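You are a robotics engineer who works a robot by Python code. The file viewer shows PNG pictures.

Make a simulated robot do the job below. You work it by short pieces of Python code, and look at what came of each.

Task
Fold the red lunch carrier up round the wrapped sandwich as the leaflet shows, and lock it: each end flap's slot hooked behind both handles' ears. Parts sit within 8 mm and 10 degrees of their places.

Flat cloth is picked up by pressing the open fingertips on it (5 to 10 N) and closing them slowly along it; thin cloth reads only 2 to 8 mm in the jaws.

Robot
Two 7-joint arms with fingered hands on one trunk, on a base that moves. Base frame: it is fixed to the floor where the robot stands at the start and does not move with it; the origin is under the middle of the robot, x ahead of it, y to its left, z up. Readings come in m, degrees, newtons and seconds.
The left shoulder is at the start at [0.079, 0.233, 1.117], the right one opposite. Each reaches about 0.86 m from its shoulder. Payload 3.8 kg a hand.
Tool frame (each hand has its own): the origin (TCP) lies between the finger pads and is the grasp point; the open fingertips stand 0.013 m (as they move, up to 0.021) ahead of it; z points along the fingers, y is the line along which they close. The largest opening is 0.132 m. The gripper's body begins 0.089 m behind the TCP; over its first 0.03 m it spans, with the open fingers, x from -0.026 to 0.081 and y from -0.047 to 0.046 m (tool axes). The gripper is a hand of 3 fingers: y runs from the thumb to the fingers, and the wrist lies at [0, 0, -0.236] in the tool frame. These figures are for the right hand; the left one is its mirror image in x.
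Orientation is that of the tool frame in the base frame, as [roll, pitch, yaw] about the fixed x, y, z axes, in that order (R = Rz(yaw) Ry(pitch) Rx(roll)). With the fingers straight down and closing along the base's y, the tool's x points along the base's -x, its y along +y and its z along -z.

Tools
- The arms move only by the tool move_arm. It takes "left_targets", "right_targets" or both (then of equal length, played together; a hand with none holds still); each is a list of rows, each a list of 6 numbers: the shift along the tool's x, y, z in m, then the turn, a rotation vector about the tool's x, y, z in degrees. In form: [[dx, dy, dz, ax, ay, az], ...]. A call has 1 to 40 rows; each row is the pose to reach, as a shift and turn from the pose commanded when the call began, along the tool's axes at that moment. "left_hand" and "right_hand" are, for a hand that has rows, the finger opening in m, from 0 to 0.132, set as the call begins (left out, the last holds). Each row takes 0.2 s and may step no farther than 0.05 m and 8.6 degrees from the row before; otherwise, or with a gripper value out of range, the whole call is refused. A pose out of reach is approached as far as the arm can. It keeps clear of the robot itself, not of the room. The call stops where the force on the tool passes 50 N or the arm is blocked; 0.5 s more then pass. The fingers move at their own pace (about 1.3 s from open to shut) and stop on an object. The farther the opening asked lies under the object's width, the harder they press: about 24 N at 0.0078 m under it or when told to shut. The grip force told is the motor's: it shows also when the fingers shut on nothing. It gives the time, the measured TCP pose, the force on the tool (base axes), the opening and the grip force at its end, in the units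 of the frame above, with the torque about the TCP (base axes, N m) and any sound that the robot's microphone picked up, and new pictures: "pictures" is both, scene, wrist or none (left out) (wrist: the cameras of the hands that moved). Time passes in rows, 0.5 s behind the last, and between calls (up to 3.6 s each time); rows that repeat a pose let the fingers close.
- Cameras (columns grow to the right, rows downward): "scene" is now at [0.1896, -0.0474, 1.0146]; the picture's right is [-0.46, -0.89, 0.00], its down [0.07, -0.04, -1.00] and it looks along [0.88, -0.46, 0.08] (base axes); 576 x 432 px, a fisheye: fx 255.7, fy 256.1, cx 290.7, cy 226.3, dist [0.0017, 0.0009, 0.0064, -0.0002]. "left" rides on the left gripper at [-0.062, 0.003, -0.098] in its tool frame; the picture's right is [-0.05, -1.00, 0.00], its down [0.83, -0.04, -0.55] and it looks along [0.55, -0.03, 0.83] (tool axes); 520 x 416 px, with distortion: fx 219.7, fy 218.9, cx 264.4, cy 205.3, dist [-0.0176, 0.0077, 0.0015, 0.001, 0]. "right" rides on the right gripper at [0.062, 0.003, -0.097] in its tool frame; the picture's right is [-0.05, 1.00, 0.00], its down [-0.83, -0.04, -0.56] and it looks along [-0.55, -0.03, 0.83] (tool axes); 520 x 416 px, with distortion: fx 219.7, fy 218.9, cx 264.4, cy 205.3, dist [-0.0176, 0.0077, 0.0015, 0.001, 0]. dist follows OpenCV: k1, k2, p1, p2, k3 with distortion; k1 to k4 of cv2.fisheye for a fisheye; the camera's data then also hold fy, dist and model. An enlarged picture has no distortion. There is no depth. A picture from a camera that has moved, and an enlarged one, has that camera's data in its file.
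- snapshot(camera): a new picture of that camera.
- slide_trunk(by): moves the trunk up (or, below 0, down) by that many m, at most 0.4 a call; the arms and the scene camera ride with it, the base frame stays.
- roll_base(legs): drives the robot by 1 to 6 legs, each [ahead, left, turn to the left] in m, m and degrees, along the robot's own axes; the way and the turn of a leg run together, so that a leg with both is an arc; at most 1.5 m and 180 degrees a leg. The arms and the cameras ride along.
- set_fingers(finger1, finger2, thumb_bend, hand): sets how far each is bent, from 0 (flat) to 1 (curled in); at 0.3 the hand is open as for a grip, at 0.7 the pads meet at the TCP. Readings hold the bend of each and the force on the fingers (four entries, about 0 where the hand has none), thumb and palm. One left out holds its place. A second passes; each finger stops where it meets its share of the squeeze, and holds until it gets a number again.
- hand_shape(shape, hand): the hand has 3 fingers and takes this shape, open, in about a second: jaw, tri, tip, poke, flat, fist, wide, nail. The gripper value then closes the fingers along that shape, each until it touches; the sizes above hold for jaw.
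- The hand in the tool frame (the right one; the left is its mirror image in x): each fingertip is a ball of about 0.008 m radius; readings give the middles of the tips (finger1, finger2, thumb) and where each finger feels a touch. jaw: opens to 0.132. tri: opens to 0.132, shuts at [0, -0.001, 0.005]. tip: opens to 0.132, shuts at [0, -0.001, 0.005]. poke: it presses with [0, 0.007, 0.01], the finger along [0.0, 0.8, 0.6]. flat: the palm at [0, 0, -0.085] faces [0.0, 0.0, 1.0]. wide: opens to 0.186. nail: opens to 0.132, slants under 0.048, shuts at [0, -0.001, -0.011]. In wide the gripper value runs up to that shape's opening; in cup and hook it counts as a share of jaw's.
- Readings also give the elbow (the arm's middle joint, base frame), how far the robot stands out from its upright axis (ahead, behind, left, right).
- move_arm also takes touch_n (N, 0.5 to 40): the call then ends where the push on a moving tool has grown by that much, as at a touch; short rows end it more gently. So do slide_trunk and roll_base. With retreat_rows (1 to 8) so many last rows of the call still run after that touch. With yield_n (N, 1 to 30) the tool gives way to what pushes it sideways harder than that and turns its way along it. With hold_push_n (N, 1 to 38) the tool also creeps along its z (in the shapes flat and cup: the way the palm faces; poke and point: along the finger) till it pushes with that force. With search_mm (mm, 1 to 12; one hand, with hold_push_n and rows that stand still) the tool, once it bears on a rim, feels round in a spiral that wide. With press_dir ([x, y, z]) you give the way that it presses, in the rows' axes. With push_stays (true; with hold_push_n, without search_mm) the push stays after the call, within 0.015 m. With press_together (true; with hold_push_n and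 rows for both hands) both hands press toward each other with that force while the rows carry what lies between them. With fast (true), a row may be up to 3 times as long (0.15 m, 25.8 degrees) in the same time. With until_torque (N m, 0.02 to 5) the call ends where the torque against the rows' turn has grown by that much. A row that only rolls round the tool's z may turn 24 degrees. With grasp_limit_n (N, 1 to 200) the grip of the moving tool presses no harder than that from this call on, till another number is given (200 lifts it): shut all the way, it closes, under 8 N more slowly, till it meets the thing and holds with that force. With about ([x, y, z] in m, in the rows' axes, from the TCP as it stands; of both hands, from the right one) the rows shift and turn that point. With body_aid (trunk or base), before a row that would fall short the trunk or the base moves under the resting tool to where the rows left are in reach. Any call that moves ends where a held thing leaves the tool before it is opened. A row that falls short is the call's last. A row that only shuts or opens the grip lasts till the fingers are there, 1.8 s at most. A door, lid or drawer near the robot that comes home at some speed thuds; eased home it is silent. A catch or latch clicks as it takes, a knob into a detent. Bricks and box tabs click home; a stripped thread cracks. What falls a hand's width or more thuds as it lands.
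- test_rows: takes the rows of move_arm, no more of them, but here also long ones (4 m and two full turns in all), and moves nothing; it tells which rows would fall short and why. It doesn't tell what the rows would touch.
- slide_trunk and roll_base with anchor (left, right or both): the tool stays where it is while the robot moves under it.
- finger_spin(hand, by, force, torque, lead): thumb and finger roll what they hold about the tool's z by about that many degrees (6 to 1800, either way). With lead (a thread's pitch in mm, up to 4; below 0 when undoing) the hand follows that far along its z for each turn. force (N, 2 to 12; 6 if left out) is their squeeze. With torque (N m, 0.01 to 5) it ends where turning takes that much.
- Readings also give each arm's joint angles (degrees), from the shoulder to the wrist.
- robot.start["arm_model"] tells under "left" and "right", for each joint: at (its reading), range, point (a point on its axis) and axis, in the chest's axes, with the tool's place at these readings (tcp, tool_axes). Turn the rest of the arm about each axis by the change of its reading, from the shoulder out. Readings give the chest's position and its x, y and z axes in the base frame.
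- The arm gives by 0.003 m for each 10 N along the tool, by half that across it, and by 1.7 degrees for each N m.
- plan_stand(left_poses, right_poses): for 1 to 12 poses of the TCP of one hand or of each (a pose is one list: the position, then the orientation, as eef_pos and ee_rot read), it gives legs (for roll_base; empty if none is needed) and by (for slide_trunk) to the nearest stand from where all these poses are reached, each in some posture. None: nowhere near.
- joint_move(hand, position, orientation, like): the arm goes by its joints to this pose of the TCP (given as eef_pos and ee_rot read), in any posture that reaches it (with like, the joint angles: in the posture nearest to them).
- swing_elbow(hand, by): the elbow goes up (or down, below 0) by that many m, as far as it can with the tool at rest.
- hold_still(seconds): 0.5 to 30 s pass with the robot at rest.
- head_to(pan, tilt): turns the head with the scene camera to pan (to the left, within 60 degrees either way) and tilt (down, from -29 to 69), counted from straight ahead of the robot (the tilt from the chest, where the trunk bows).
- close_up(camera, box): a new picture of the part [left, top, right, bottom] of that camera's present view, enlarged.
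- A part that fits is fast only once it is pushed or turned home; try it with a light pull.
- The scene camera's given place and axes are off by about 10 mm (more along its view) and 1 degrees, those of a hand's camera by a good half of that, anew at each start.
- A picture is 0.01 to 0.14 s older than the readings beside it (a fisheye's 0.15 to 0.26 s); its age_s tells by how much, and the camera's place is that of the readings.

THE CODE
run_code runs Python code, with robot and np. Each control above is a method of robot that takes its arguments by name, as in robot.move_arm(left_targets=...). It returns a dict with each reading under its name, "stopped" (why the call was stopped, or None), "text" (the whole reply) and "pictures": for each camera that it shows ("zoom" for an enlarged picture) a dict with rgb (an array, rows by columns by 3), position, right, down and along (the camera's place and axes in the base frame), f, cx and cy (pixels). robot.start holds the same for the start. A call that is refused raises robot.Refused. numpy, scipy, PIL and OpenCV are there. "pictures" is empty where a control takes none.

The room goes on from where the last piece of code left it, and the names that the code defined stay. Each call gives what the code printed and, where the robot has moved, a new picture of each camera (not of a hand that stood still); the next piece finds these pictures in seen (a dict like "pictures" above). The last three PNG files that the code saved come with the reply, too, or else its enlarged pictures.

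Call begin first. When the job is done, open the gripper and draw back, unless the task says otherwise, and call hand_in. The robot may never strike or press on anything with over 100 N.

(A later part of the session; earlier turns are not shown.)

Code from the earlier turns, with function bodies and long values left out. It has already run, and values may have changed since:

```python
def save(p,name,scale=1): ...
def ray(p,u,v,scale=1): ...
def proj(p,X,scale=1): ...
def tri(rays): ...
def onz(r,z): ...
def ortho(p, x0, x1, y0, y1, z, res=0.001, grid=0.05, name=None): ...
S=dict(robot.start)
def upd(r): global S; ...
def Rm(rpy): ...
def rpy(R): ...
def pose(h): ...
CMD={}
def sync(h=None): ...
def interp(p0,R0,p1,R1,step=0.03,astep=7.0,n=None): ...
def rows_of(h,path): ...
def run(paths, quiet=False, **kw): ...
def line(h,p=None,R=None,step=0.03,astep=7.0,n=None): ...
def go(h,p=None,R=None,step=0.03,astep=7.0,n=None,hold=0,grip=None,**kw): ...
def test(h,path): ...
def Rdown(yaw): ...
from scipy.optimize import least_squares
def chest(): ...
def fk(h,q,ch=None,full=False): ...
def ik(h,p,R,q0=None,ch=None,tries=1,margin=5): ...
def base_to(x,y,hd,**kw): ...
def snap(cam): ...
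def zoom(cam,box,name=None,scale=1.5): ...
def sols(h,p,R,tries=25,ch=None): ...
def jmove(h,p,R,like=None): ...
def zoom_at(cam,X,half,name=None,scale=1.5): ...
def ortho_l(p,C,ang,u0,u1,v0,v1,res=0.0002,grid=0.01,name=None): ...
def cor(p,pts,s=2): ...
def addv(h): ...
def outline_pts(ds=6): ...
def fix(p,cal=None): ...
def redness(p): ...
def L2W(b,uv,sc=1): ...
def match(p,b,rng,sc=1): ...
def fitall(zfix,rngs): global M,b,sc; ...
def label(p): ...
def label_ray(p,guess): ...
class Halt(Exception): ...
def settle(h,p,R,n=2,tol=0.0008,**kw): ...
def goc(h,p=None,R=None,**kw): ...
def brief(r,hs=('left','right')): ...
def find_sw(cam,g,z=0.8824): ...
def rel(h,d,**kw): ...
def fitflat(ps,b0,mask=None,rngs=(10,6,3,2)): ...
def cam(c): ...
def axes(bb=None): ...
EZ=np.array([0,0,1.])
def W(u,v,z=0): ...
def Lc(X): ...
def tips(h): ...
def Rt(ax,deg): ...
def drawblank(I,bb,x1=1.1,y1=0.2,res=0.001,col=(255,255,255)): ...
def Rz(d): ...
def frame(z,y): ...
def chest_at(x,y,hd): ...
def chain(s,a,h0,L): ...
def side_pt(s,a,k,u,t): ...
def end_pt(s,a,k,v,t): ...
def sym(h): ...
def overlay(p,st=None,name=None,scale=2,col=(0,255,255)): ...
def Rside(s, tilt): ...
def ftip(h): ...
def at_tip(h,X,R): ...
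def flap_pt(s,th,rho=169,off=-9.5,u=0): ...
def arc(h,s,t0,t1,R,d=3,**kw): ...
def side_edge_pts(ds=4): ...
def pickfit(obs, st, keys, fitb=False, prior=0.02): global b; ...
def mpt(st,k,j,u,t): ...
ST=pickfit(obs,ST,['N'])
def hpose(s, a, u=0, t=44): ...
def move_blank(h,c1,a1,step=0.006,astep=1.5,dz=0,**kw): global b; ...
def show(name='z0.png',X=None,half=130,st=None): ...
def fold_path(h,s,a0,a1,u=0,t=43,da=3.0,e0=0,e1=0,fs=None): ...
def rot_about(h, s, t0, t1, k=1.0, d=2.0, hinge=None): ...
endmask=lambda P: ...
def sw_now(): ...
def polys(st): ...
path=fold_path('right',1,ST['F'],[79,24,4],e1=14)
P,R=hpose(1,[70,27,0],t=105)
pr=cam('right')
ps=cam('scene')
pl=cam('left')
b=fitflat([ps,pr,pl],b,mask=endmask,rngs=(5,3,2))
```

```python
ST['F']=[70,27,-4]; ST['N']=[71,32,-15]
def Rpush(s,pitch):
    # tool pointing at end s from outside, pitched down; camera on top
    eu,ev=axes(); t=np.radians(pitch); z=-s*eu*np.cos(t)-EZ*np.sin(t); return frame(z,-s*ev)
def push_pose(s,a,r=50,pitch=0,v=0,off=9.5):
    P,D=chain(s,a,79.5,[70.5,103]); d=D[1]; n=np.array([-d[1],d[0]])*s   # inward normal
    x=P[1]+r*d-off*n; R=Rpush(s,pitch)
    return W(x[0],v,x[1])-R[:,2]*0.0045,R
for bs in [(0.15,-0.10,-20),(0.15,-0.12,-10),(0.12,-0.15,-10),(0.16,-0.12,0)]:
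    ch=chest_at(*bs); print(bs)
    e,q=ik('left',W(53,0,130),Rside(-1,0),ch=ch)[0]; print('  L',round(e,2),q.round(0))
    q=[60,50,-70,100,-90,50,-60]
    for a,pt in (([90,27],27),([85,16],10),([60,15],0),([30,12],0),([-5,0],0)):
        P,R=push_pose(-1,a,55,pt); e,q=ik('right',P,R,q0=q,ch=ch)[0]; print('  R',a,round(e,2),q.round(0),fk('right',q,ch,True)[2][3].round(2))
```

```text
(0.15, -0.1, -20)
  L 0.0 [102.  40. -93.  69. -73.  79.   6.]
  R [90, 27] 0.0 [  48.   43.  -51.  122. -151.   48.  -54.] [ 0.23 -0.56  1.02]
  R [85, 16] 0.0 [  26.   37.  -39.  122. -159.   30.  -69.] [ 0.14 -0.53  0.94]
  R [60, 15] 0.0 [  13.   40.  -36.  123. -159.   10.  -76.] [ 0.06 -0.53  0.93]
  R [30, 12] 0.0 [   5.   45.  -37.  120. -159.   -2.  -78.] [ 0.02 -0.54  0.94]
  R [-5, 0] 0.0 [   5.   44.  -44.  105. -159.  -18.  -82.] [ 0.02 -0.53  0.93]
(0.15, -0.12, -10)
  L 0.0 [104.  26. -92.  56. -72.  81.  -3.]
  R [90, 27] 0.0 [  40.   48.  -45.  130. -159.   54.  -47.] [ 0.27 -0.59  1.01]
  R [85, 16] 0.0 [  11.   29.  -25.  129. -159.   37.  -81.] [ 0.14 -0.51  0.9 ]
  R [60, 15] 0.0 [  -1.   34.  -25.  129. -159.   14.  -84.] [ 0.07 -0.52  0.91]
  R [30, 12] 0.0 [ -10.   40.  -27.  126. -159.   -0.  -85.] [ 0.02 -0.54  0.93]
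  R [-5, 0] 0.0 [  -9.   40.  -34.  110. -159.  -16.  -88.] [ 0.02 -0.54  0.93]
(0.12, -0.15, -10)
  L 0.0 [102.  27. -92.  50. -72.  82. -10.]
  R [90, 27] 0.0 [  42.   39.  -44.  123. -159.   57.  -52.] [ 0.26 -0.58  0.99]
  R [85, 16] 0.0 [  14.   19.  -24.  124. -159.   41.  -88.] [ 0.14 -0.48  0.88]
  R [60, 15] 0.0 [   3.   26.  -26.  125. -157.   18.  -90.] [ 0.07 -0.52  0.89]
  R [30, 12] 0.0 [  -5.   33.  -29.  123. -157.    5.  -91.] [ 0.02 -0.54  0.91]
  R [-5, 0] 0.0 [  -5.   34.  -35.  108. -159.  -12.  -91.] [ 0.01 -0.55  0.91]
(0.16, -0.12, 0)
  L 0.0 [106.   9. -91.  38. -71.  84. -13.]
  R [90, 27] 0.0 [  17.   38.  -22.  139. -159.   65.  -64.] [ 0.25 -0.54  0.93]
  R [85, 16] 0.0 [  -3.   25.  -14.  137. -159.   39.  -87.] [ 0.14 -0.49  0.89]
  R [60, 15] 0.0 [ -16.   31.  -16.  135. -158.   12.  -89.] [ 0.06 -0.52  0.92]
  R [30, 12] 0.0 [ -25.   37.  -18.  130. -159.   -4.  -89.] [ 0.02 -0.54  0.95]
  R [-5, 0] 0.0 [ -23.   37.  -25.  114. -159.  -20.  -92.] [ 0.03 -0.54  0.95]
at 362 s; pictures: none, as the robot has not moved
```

```python
goc('right',W(-40,90,270),Rside(1,0))
goc('right',[0.56,-0.40,1.12],Rside(1,0))
r=base_to(0.145,-0.115,-17)
r=upd(robot.head_to(pan=10,tilt=20))
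goc('right',[0.48,-0.40,1.10],Rside(1,0))
RH=Rside(-1,0)
goc('left',W(53,0,270),RH)
r=upd(robot.hand_shape(shape='wide',hand='left')); print(S['left_fingertips'])
pr=cam('right'); ps=cam('scene'); pl=cam('left')
b=fitflat([ps,pr,pl],b,mask=endmask,rngs=(8,5,3,2))
overlay(pl,name='z0.png',scale=1.6)
```

```text
t=363.0
 right: p=[0.6679, -0.3069, 1.1133] rot=[180.0, 0.0, 28.5] F=[0.1, -0.6, 0.3] gap=0.0503 gf=0.0 q=[112, 27, -73, 69, -75, 98, -58]
t=364.5
 right: p=[0.5613, -0.4002, 1.1184] rot=[179.9, -0.1, 28.5] F=[-0.1, 0.7, -0.4] gap=0.0503 gf=0.0 q=[108, 51, -69, 107, -69, 96, -43]
t=367.6
 left: p=[0.6491, 0.1671, 1.1556] rot=[178.9, 0.1, -161.7] F=[0.1, 0.1, 0.4] gap=0.0428 gf=0.0 q=[114, 94, -90, 96, -68, 101, -29]
 right: p=[0.4811, -0.288, 1.1185] rot=[180.0, 0.1, 17.7] F=[0.0, 0.7, 0.7] gap=0.0503 gf=0.0 q=[108, 51, -69, 107, -69, 96, -43]
[0.1417, -0.1101, -16.9] [0.48, 0.28, 0.587, 0.415] [0.1247, -0.1054, 1.1839]
t=370.0
 right: p=[0.4795, -0.4007, 1.1023] rot=[179.5, -0.3, 28.5] F=[-0.2, 0.1, -0.1] gap=0.0503 gf=0.0 q=[99, 66, -66, 109, -72, 98, -69]
t=373.5
 left: p=[0.7089, -0.1814, 1.1117] rot=[180.0, 0.3, -151.6] F=[0.4, 0.4, -0.4] gap=0.0428 gf=0.0 q=[114, 37, -89, 57, -67, 94, -2]
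[[-0.0119, 0.0992, -0.0106], [0.0117, 0.1007, -0.0108], [-0.0001, -0.096, -0.0101]]
blank [ 0.6582 -0.2081  0.841 ] -61.78 n 208 med 0.49
at 375 s; pictures: scene, right, left, z0.png
```

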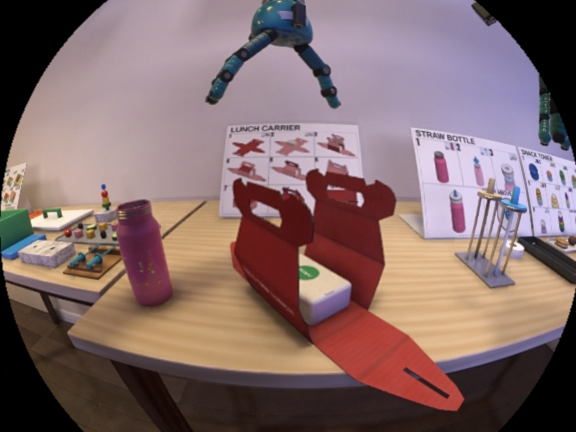

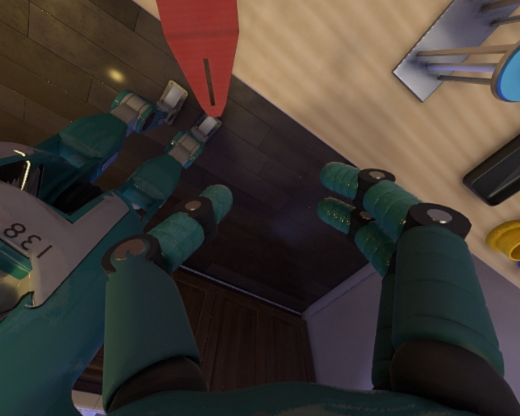

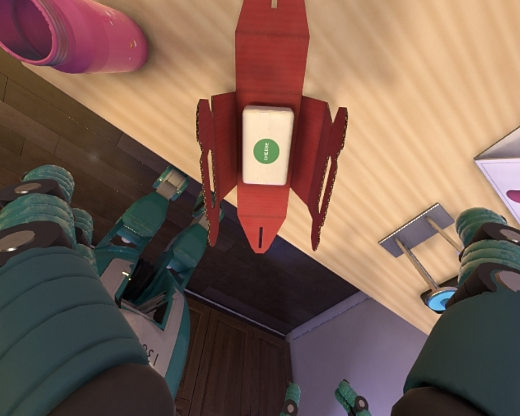

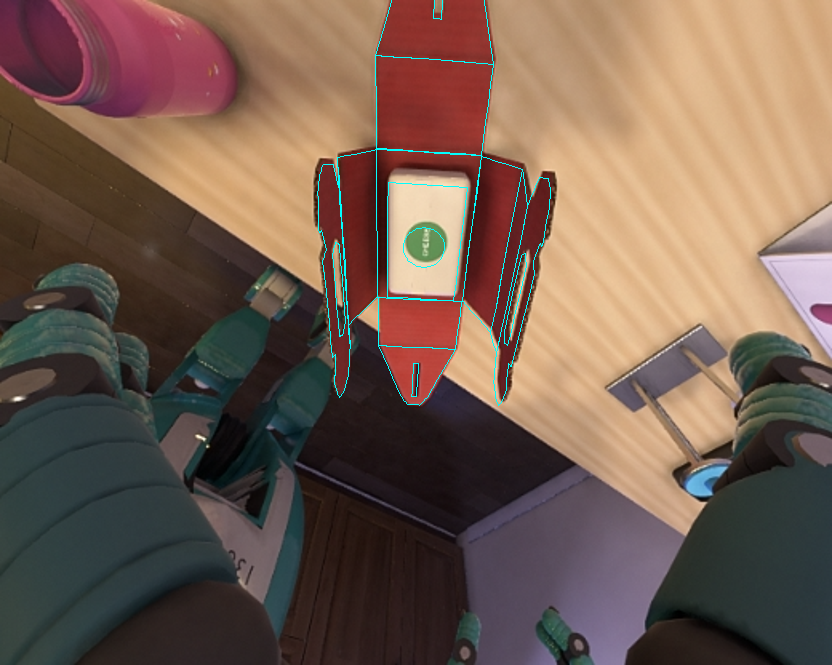

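```python
RH=Rside(-1,0)
goc('left',W(53,0,200),RH,step=0.02)
goc('left',W(53,0,144),RH,step=0.012,touch_n=3); settle('left',W(53,0,144),RH)
r=upd(robot.hand_shape(shape='jaw',hand='left')); brief(r,['left'])
r=go('left',hold=3,grip=0.09,quiet=True)
r=go('left',hold=3,grip=0.05); print(Lc(tips('left')))
ST['F']=[83,35,-4]; ST['N']=[83,38,-14]
zs=show('z0.png')
```

```text
t=376.0
 left: p=[0.7053, -0.1814, 1.0431] rot=[180.0, 0.3, -151.6] F=[0.5, 0.5, -0.2] gap=0.1851 gf=0.1 q=[109, 38, -91, 64, -69, 86, 1]
t=378.6
 left: p=[0.7073, -0.1832, 0.9851] rot=[179.9, 0.3, -151.6] F=[-0.2, -0.4, -0.3] gap=0.1851 gf=0.0 q=[104, 37, -93, 66, -72, 80, 2]
settled left [ 0.2457 -0.6474 -1.4   ]
t=381.6
 left: p=[0.7051, -0.1835, 0.9839] rot=[179.6, -0.2, -151.6] F=[0.0, 0.5, 0.8] gap=0.1308 gf=0.1 q=[104, 37, -93, 65, -72, 81, 2]
t=384.5
 left: p=[0.7047, -0.1834, 0.9853] rot=[179.6, -0.2, -151.6] F=[0.1, -0.3, 2.6] gap=0.0254 gf=0.9 q=[104, 37, -93, 65, -72, 81, 2]
 >> left_mean force: [0.18, 0.11, 0.97]
 >> left_touch: [[-0.0122, 0.0079, 0.0061], [0.0108, 0.0079, 0.007], [-0.0004, -0.0177, 0.0076]]
 >> right_mean force: [-0.26, 0.2, -0.05]
[[ 64.5336 -16.2349 139.7731]
 [ 40.5406 -14.0608 139.9422]
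 [ 52.8605  24.5063 140.4301]]
at 385 s; pictures: scene, left, z0.png
```

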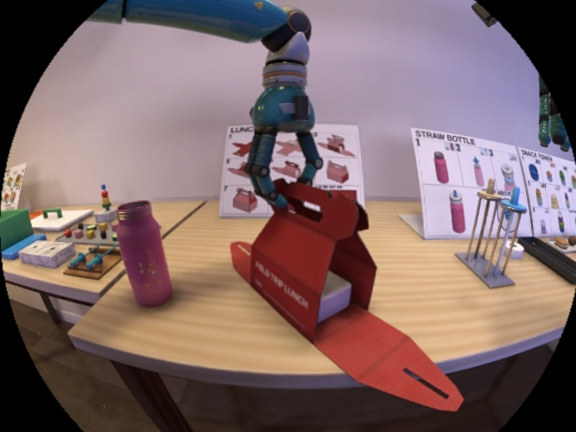

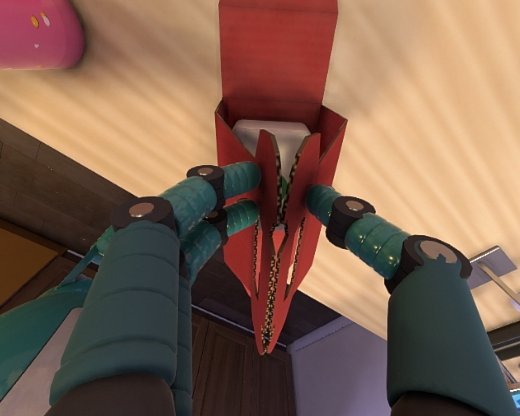

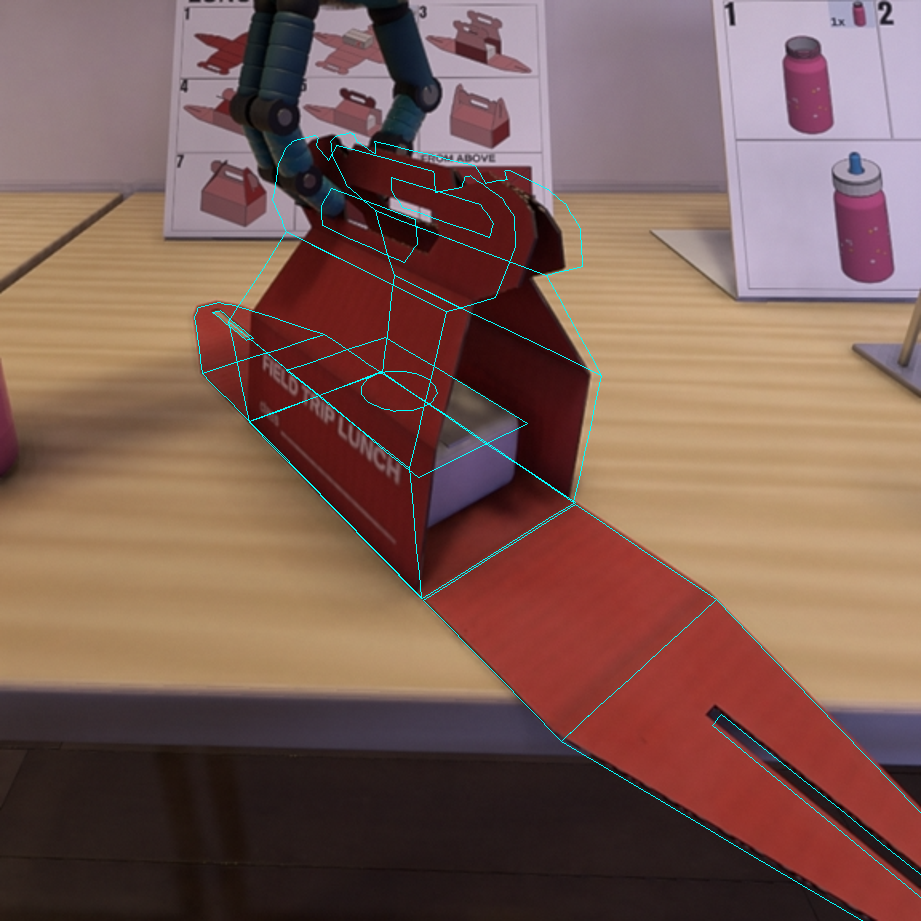

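```python
r=go('left',hold=6,grip=0.0,grasp_limit_n=40); print(Lc(tips('left')),S['left_finger forces'])
def closed(zap,vap=0.0):
    # side angles for both handles upright with their hinges at (vap, zap)
    out={}
    for s,k in ((1,'F'),(-1,'N')):
        f=lambda a: side_pt(s,[a[0],a[1],0],2,0,0)[1:]-[vap+s*0.8,zap]
        a=least_squares(f,[90,55]).x; out[k]=[a[0],a[1],90-a[0]-a[1]]
    return out
ST.update(closed(114)); print(ST)
zs=show('z0.png'); overlay(cam('left'),name='z1.png',scale=1.8)
```

```text
t=386.4
 left: p=[0.7061, -0.1826, 0.9847] rot=[179.6, -0.1, -151.6] F=[-0.7, -0.5, -0.5] gap=0.0096 gf=23.8 q=[104, 37, -93, 65, -72, 81, 2]
 >> left_mean force: [0.2, 0.24, 0.22]
 >> left_touch: [[-0.0116, -0.0014, 0.0021], [0.012, 0.0006, 0.0024], [0.0008, -0.0046, 0.0012]]
 >> right_mean force: [0.11, 0.17, -0.02]
[[ 66.2946  -3.8651 141.0071]
 [ 42.1926  -4.0962 140.3512]
 [ 54.9415  11.0749 141.7229]] [7.7, 8.2, 0.0, 0.0, 15.5, 0.1]
{'F': [np.float64(99.85980881704003), np.float64(29.24452718320439), np.float64(-39.10433600024442)], 'N': [np.float64(99.85980881704003), np.float64(29.24452718320439), np.float64(-39.10433600024442)], 'L': [0, 0], 'R': [0, 0], 'S': [0, 0]}
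at 386 s; pictures: scene, left, z0.png, z1.png
```

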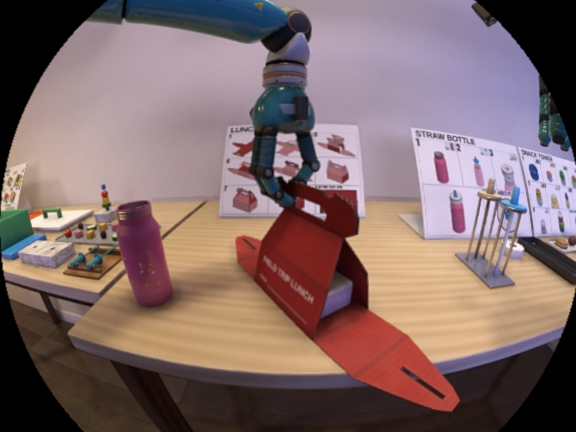

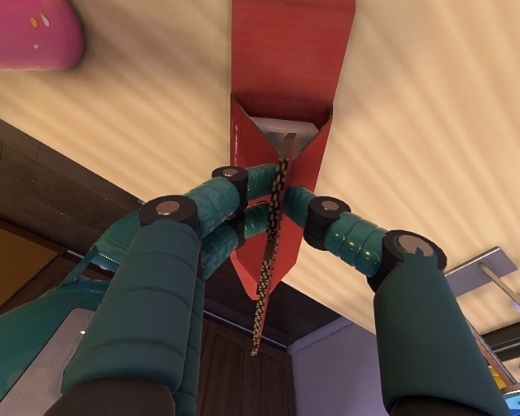

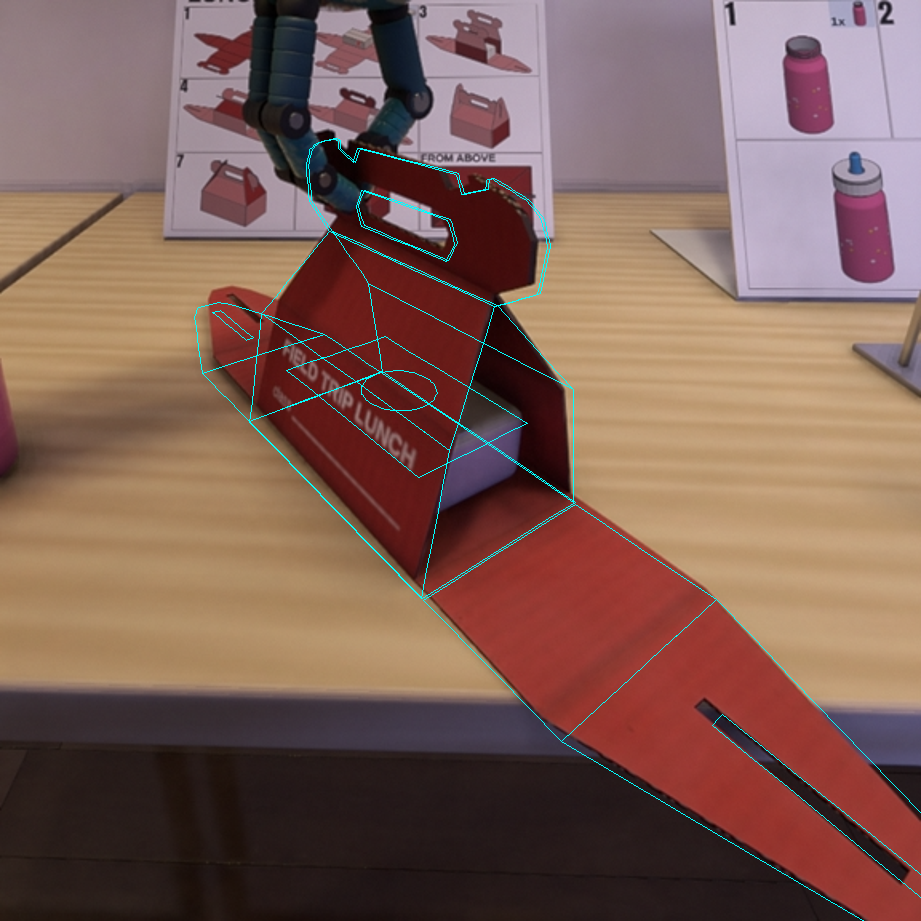

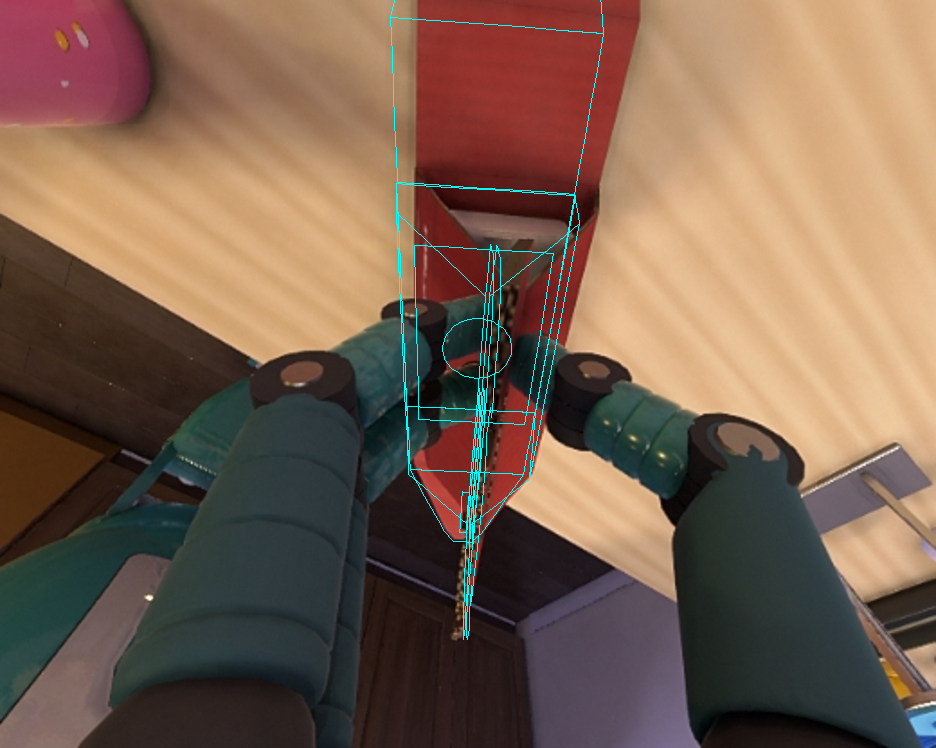

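```python
rel('left',[0,0,-0.011],step=0.002,hold=4)
goc('right',W(-235,30,210),Rside(1,0))
pr=cam('right'); ps=cam('scene'); pl=cam('left')
b=fitflat([ps,pr,pl],b,mask=endmask,rngs=(10,6,3,2))
print(Lc(tips('left')))
ST.update(closed(104))
zs=show('z0.png'); overlay(pl,name='z1.png',scale=1.8)
```

```text
t=388.5
 left: p=[0.7056, -0.1838, 0.9762] rot=[179.8, 0.1, -151.6] F=[1.7, -0.4, 6.0] gap=0.0093 gf=24.0 q=[103, 36, -93, 65, -72, 80, 2]
 >> left_mean force: [0.13, 0.44, 5.91]
 >> left_touch: [[-0.011, -0.0004, 0.0024], [0.0124, -0.0004, 0.002], [0.0004, -0.0047, 0.0026]]
 >> right_mean force: [0.22, 0.29, -0.07]
t=390.3
 right: p=[0.4671, -0.3454, 1.0524] rot=[179.5, -0.3, 28.4] F=[0.0, -0.7, -0.1] gap=0.0503 gf=0.1 q=[98, 60, -70, 116, -76, 92, -58]
 >> left_touch: [[-0.0111, -0.0007, 0.0018], [0.0122, 0.0002, 0.0022], [-0.0006, -0.0045, 0.0019]]
blank [ 0.6621 -0.2148  0.841 ] -63.06 n 179 med 0.46
[[ 64.952  -12.5158 130.736 ]
 [ 40.6549 -12.0342 131.6939]
 [ 53.7104   2.8646 133.163 ]]
at 390 s; pictures: scene, right, left, z0.png, z1.png
```

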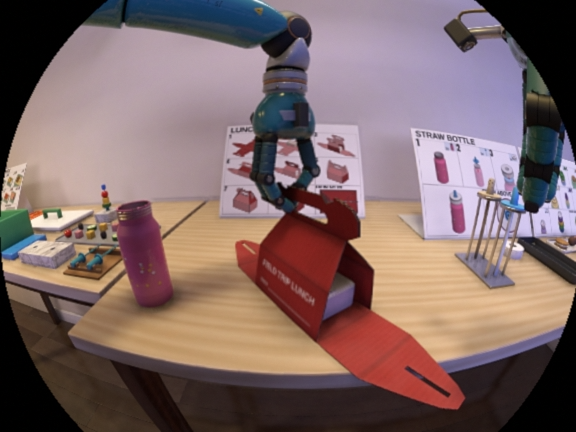

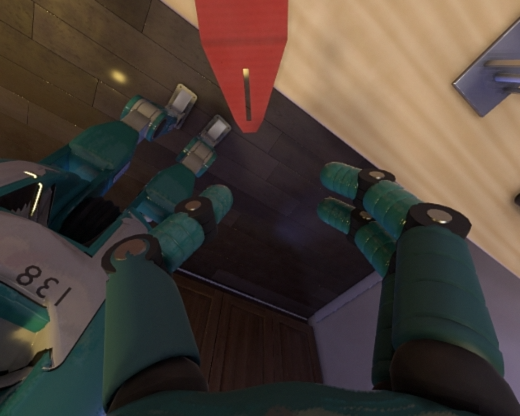

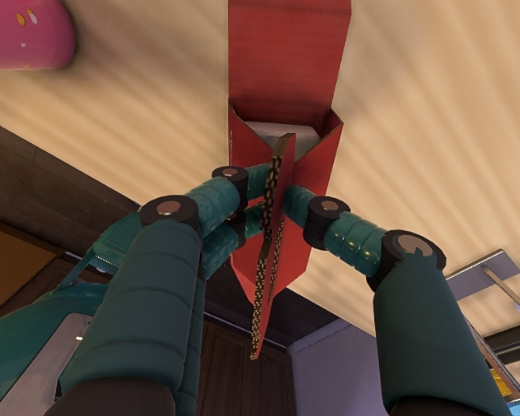

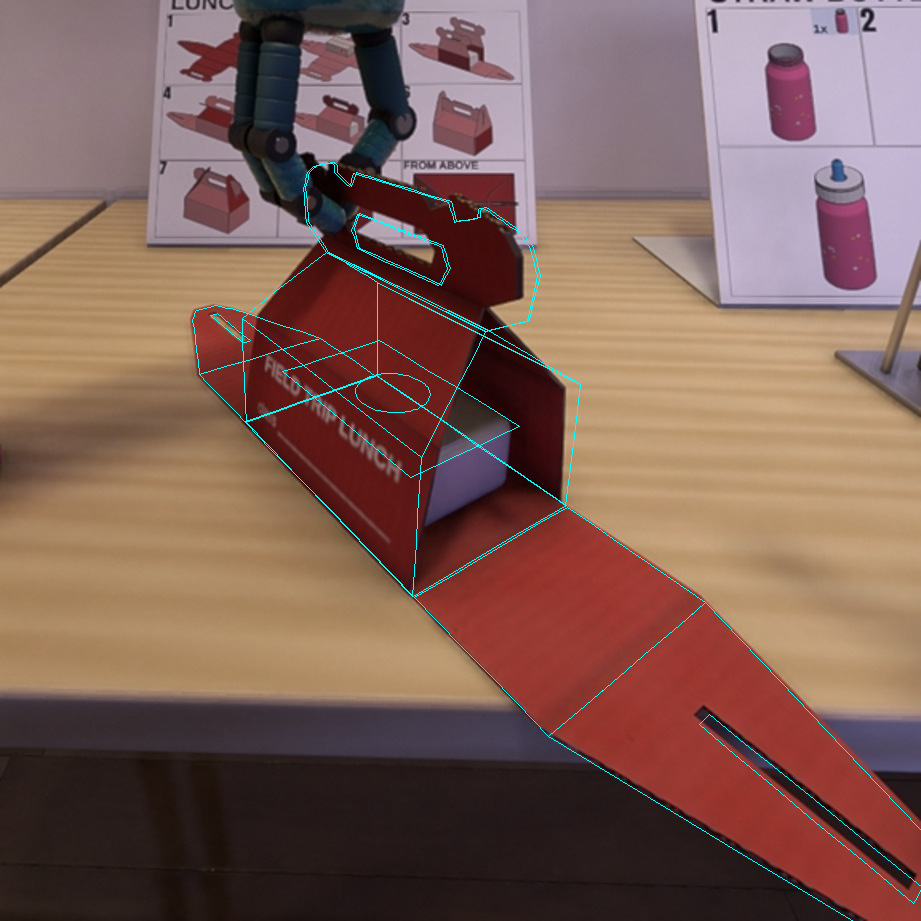

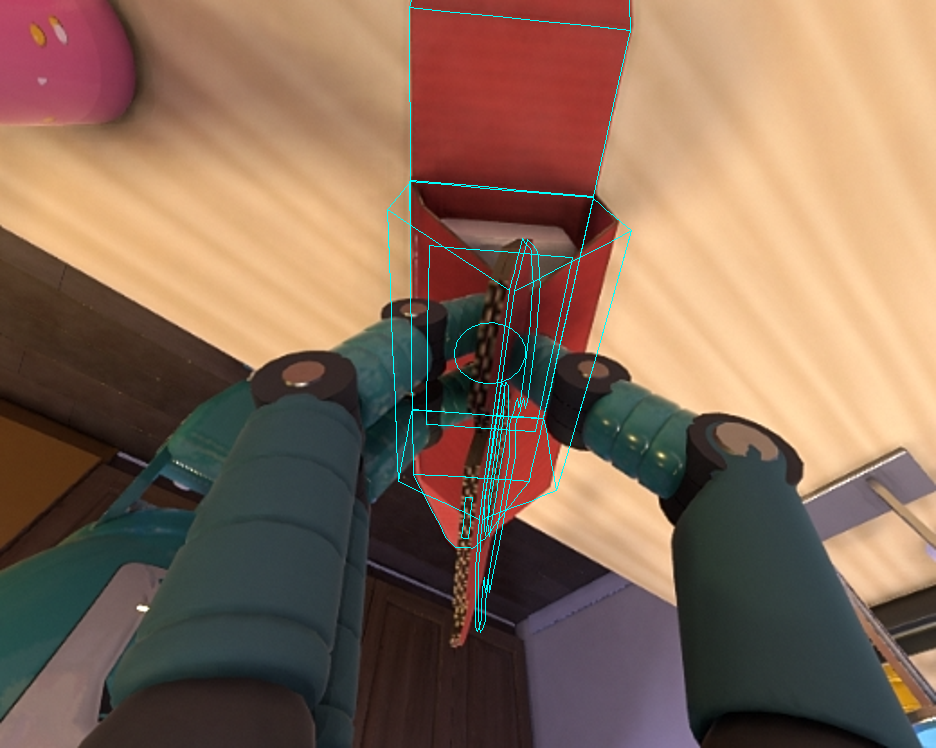

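```python
eu,ev=axes()
goc('left',CMD['left'][0]+ev*0.006,Rside(-1,0),step=0.002)
rel('left',[0,0,-0.009],step=0.002,hold=4)
def refit(rngs=(5,3,2),mask=None):
    global b
    b=fitflat([cam('scene'),cam('right'),cam('left')],b,mask=mask or endmask,rngs=rngs)
refit()
print(Lc(tips('left')))
ST.update(closed(104))
zs=show('z0.png',X=W(-50,0,90),half=80); pl=cam('left'); overlay(pl,name='z1.png',scale=1.8)
```

```text
t=391.4
 left: p=[0.7067, -0.1868, 0.9771] rot=[-179.7, 0.2, -153.3] F=[-0.4, 0.9, 3.8] gap=0.0079 gf=24.2 q=[103, 36, -93, 64, -73, 80, 0]
 >> left_touch: [[-0.0117, 0.0008, 0.003], [0.0117, 0.0008, 0.0024], [0.0, -0.0057, 0.0016]]
t=393.3
 left: p=[0.708, -0.1899, 0.9689] rot=[-179.5, 0.2, -153.3] F=[0.2, 0.3, 7.4] gap=0.008 gf=23.8 q=[102, 35, -93, 64, -73, 79, 0]
 >> left_mean force: [1.18, 0.37, 7.2]
 >> left_touch: [[-0.0125, -0.0001, 0.0031], [0.011, 0.0005, 0.0008], [0.0003, -0.0051, 0.0028]]
 >> right_mean force: [-0.33, -0.13, 0.23]
blank [ 0.6622 -0.2149  0.841 ] -63.13 n 180 med 0.49
[[ 63.977   -6.1658 123.5012]
 [ 40.0729  -5.9466 124.4204]
 [ 52.1176   8.763  127.5908]]
at 393 s; pictures: scene, left, z0.png, z1.png
```

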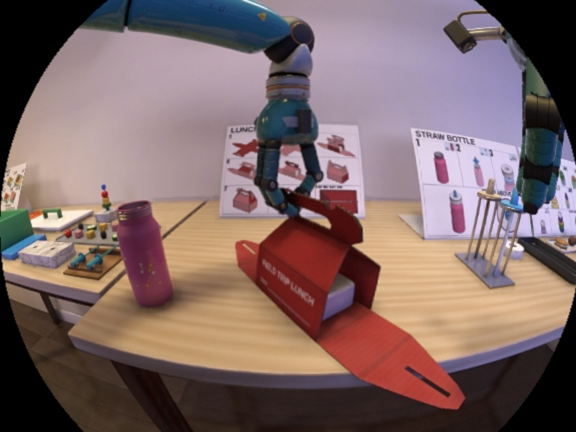

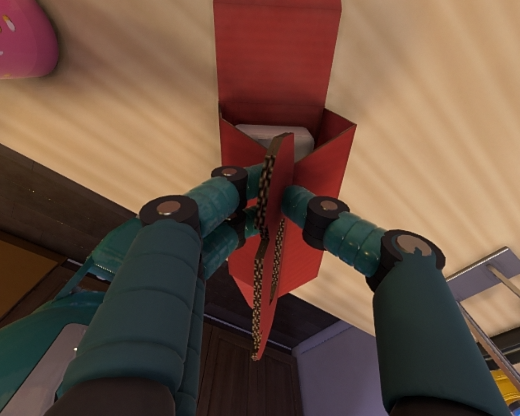

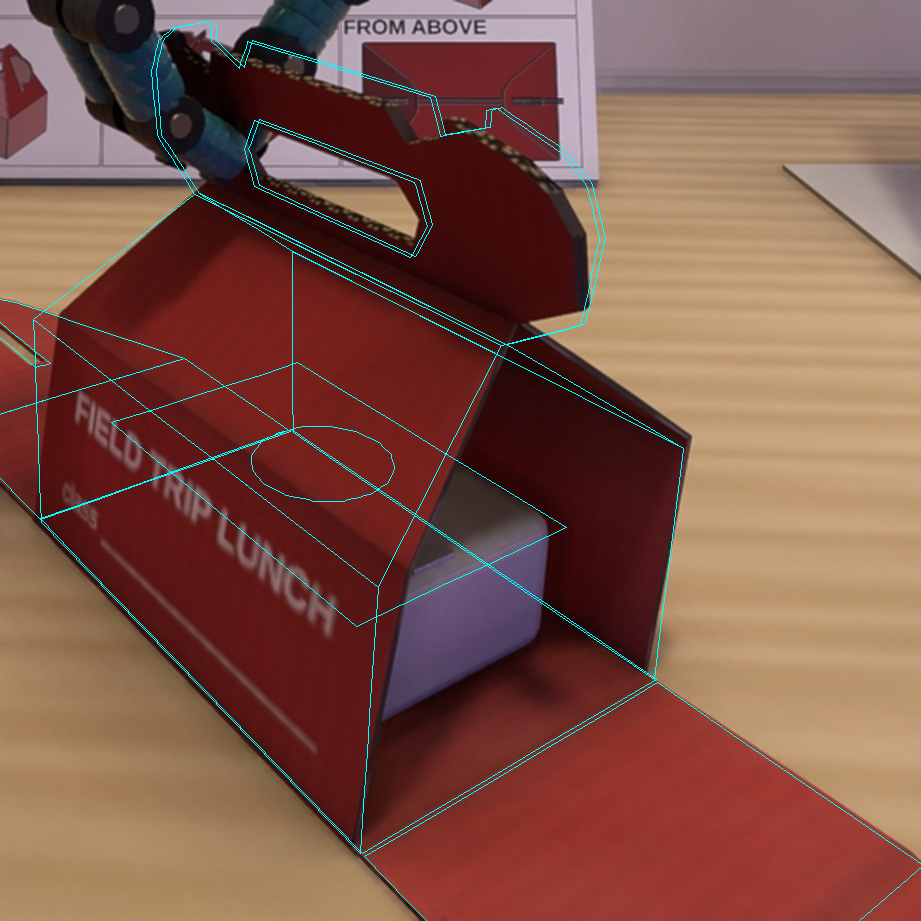

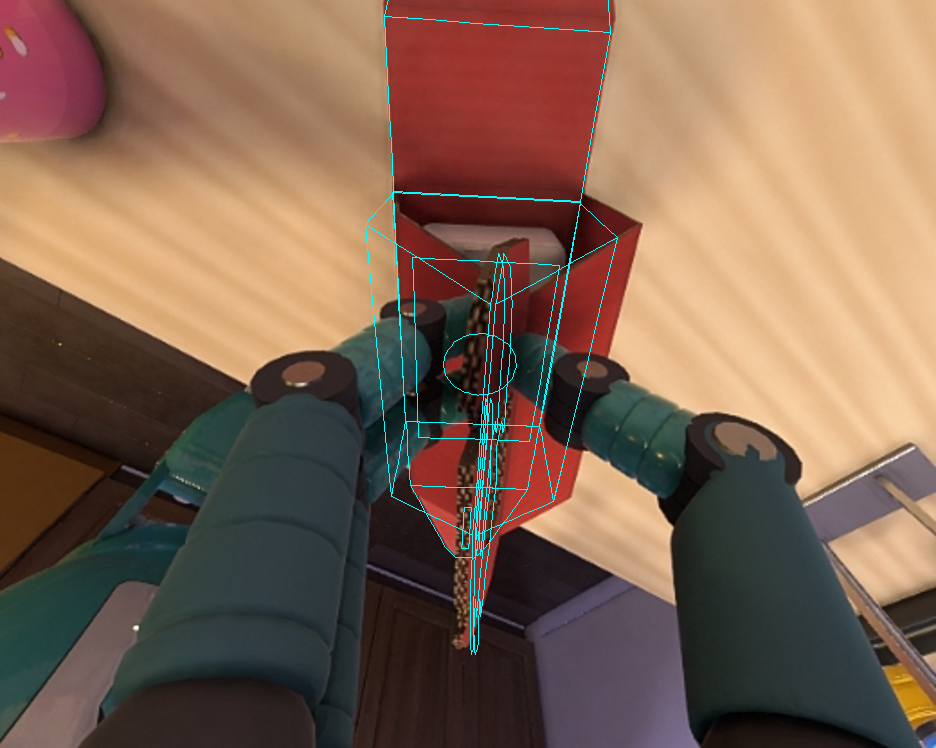

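```python
def closed(zap,vap=0.0,tilt=0.0):
    # tilt>0: tops lean toward +v
    out={}; t=np.radians(tilt); n=np.array([np.cos(t),-np.sin(t)])
    for s,k in ((1,'F'),(-1,'N')):
        H=np.array([vap,zap])+s*0.8*n; d=np.array([s*H[0]-50,H[1]+0.75]); L=np.linalg.norm(d)
        a2=np.degrees(np.arccos(np.clip((L*L-70**2-59**2)/(2*70*59),-1,1)))
        a1=np.degrees(np.arctan2(d[1],d[0])-np.arctan2(59*np.sin(np.radians(a2)),70+59*np.cos(np.radians(a2))))
        out[k]=[round(float(x),2) for x in (a1,a2,90-s*tilt-a1-a2)]
    return out
def apexfit(obs,x0=(104,0,0)):
    def res(x):
        s2=dict(ST); s2.update(closed(*x)); r=[]
        for p,px,scl,k,j,u,t in obs:
            X=(mpt(s2,'F',j,u,t)+mpt(s2,'N',j,u,t))/2 if k=='M' else mpt(s2,k,j,u,t)
            r+=list((proj(fix(p),W(*X),scl)[0]-px)/scl*220/p['f'])
        return np.array(r)
    o=least_squares(res,x0,diff_step=None,x_scale=1,jac='3-point') if False else None
    x=np.array(x0,float)
    for i in range(15):
        r0=res(x); J=np.stack([(res(x+e*0.3)-res(x-e*0.3))/0.6 for e in np.eye(3)],1); x-=np.linalg.lstsq(J,r0,rcond=None)[0]
    ST.update(closed(*x)); print('apex z,v,tilt',x.round(1),'res',res(x).round(1),ST['F'],ST['N']); return x
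obs=[(zs,(412,562),1.6,'N',1,-78.3,0),(zs,(690,437),1.6,'F',1,-78.3,0),(zs,(517,323),1.6,'M',2,-62.5,0),(zs,(583,312),1.6,'M',2,-83.5,13),(zs,(579,232),1.6,'M',2,-86,33),(zs,(392,103),1.6,'M',2,-35.5,51),
     (pl,(641,223),1.8,'F',1,78.3,0),(pl,(519,239),1.8,'M',2,83.5,13)]
AP=apexfit(obs)
overlay(zs,name='z0.png',scale=1.6); overlay(pl,name='z1.png',scale=1.8)
```

```text
apex z,v,tilt [104.6   9.  -21.2] res [ 0.5  2.1  2.4  0.5  2.6  1.6  2.4  1.5  2.2  2.9  1.5  2.2 -2.1  8.4 -1.4  8.3] [84.7, 57.71, -31.26] [99.47, 42.85, -73.48]
at 393 s; pictures: z0.png, z1.png
```

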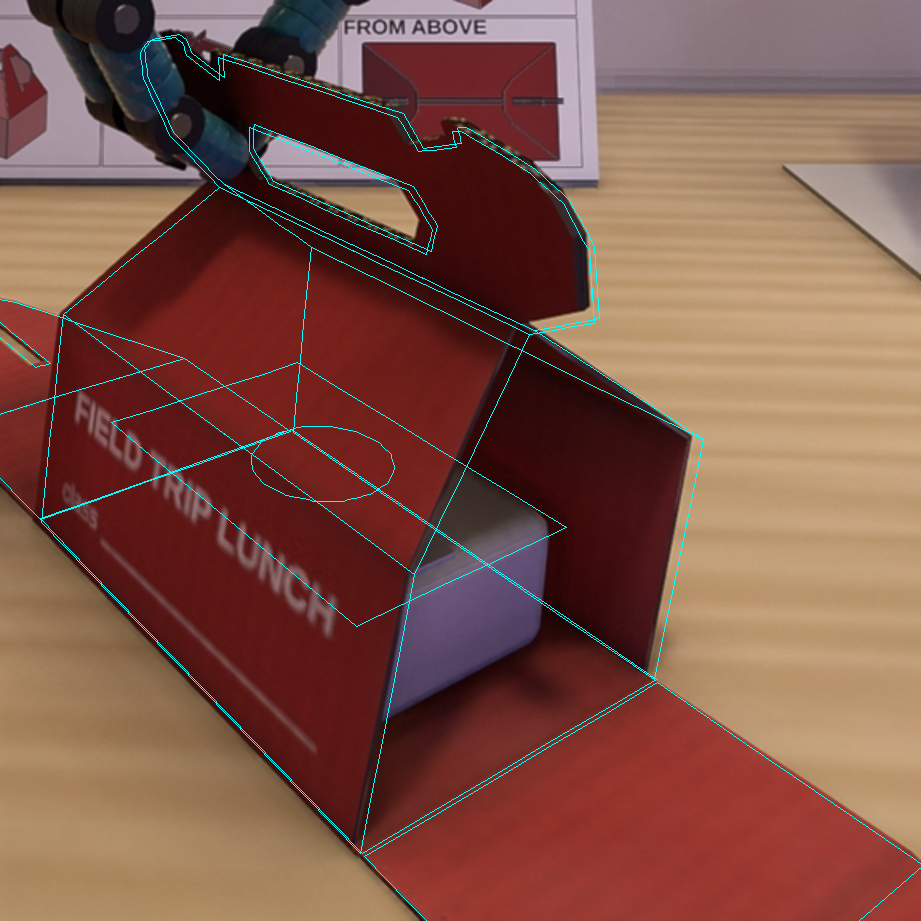

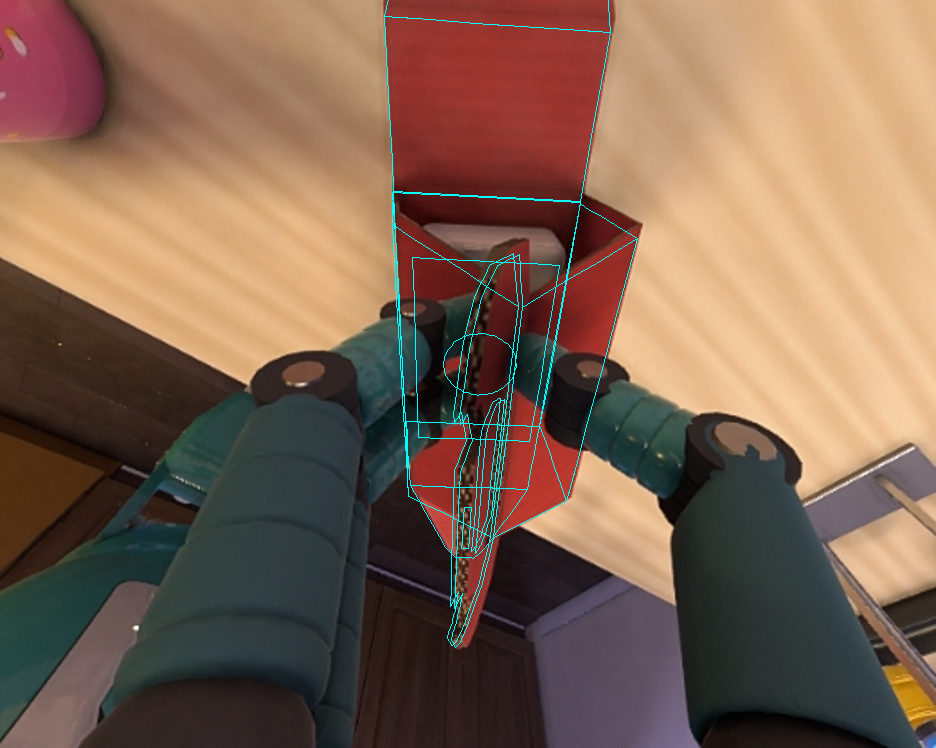

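```python
def Rroll(d): return Rside(-1,-d)   # d>0: wrist toward +v
P0=CMD['left'][0].copy()
def views2(n='z0.png'):
    zs=zoom_at('scene',W(-50,0,90),80); pl=zoom_at('left',W(40,0,100),130)
    A=overlay(zs,scale=1.3); B=overlay(pl,scale=1.3*576/417)
    A=np.array(A);B=np.array(B); h=min(A.shape[0],B.shape[0]); save(np.concatenate([A[:h],B[:h]],1),n); return zs,pl
goc('left',P0+[0,0,0.004],Rroll(18),step=0.002,astep=2,hold=2)
print(Lc(tips('left'))); ST.update(closed(107,0,0))
zs,pl=views2()
```

```text
t=395.9
 left: p=[0.7088, -0.1887, 0.9721] rot=[162.6, 0.1, -153.5] F=[0.2, -0.5, 5.9] gap=0.0074 gf=23.9 q=[102, 9, -97, 17, -72, 102, -20]
 >> left_mean force: [0.28, -0.08, 5.66]
 >> left_touch: [[-0.0121, 0.0, 0.0036], [0.0115, 0.0, 0.0011], [0.0001, -0.0057, 0.0031]]
 >> right_mean force: [-0.06, -0.02, -0.64]
[[ 65.1529  -8.9149 127.6479]
 [ 41.3409  -7.5474 129.1203]
 [ 53.3463   7.4555 127.6083]]
at 396 s; pictures: scene, left, z0.png
```

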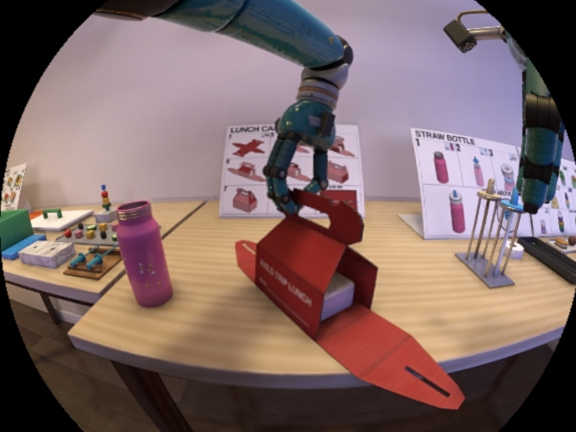

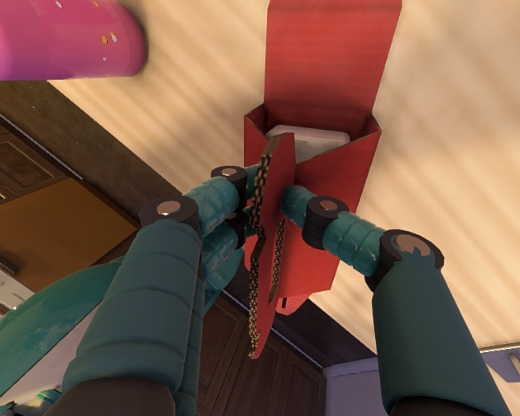

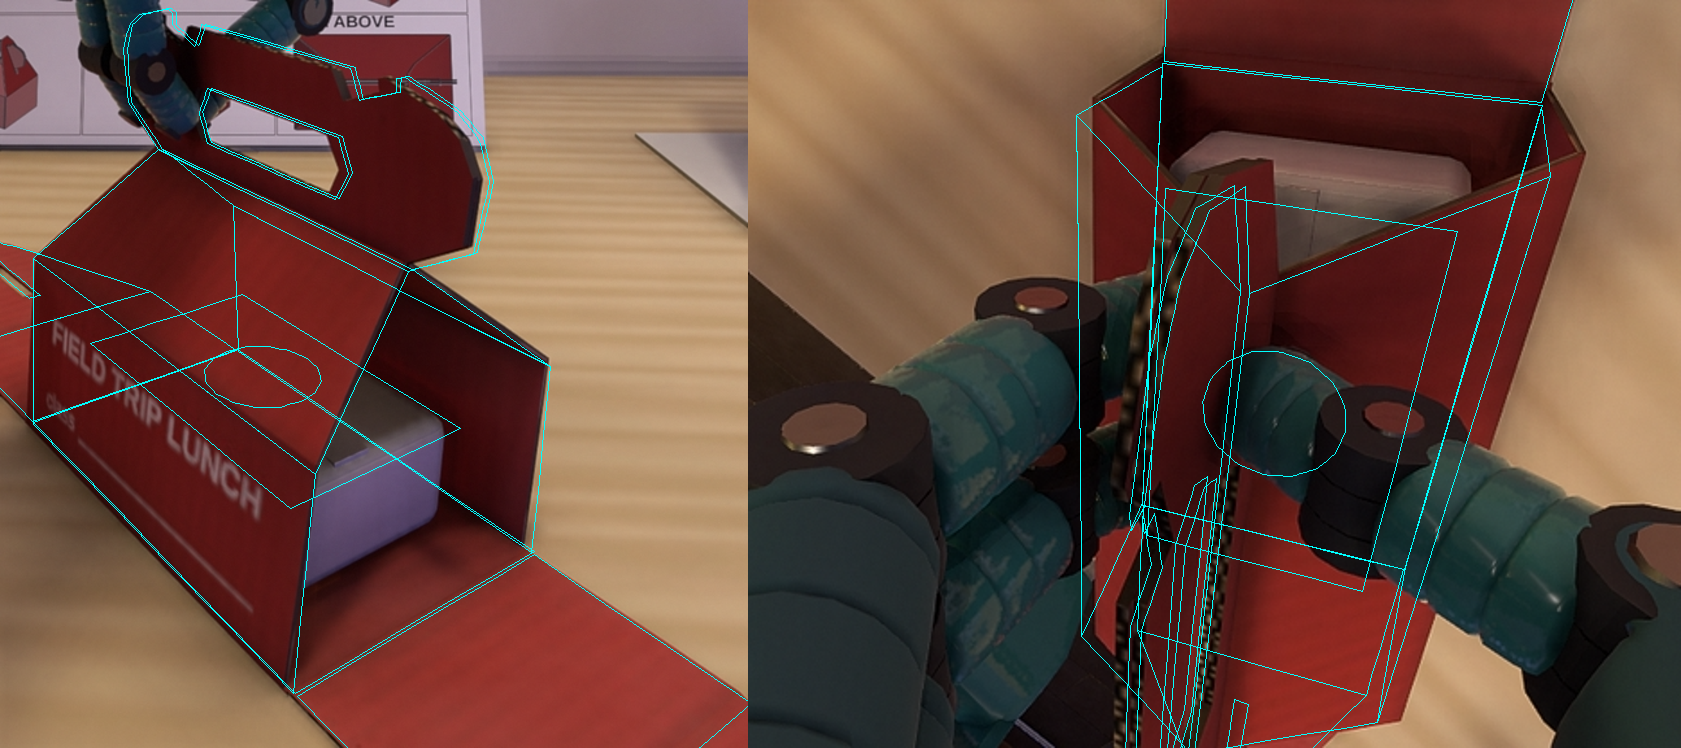

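```python
goc('left',P0+[0,0,0.004],Rroll(8),step=0.002,astep=2)
goc('right',W(-260,60,230))
r=base_to(0.195,-0.15,-17,anchor='left')
refit(); print(Lc(tips('left')))
eu,ev=axes()
goc('left',W(53,3,131),Rroll(30),step=0.002,astep=2,hold=2)
print(Lc(tips('left'))); ST.update(closed(107,0,8))
zs,pl=views2()
```

```text
t=397.5
 left: p=[0.7083, -0.1883, 0.9716] rot=[172.4, 0.3, -153.3] F=[1.1, 1.0, 4.4] gap=0.0071 gf=24.3 q=[103, 27, -94, 50, -71, 88, -5]
 >> left_touch: [[-0.0131, -0.0001, 0.0031], [0.0112, -0.0007, 0.0014], [0.0, -0.0043, 0.0029]]
t=398.2
 right: p=[0.4571, -0.3861, 1.071] rot=[179.5, -0.3, 28.5] F=[-0.3, 0.3, 0.5] gap=0.0503 gf=0.0 q=[97, 67, -68, 116, -74, 94, -64]
 >> left_touch: [[-0.0122, -0.0001, 0.0023], [0.0112, 0.0003, 0.0025], [-0.0005, -0.0054, 0.0025]]
t=400.3
 left: p=[0.7078, -0.1875, 0.9711] rot=[172.5, 0.3, -153.2] F=[0.6, -0.2, 5.5] gap=0.007 gf=24.3 q=[105, 41, -96, 78, -71, 83, 8]
 right: p=[0.5113, -0.4244, 1.0728] rot=[179.5, -0.3, 28.5] F=[0.1, 0.2, 0.2] gap=0.0503 gf=0.0 q=[97, 67, -68, 116, -74, 94, -64]
 >> left_touch: [[-0.0122, -0.0001, 0.0028], [0.0108, 0.0, 0.0021], [-0.0008, -0.005, 0.0026]]
[0.1995, -0.1481, -16.6] [0.579, 0.28, 0.386, 0.506] [0.1771, -0.1462, 1.1839]
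blank [ 0.6609 -0.2149  0.841 ] -62.01 n 147 med 0.5
[[ 66.0745  -7.8901 125.5985]
 [ 42.5462  -7.2255 127.3408]
 [ 54.0257   8.0683 128.346 ]]
t=403.2
 left: p=[0.7098, -0.1939, 0.9773] rot=[150.4, 0.3, -151.9] F=[0.6, 0.0, 2.4] gap=0.0064 gf=23.4 q=[104, 18, -101, 41, -67, 107, -5]
 >> left_mean force: [0.97, 0.58, 2.92]
 >> left_touch: [[-0.0123, 0.0001, 0.0029], [0.0115, -0.0004, 0.0006], [0.0002, -0.0054, 0.0046]]
 >> right_mean force: [0.21, -0.04, 0.47]
[[ 65.1866  -3.6048 134.4584]
 [ 41.1771  -1.767  136.8799]
 [ 53.0376  13.2466 130.8153]]
at 403 s; pictures: scene, right, left, z0.png
```

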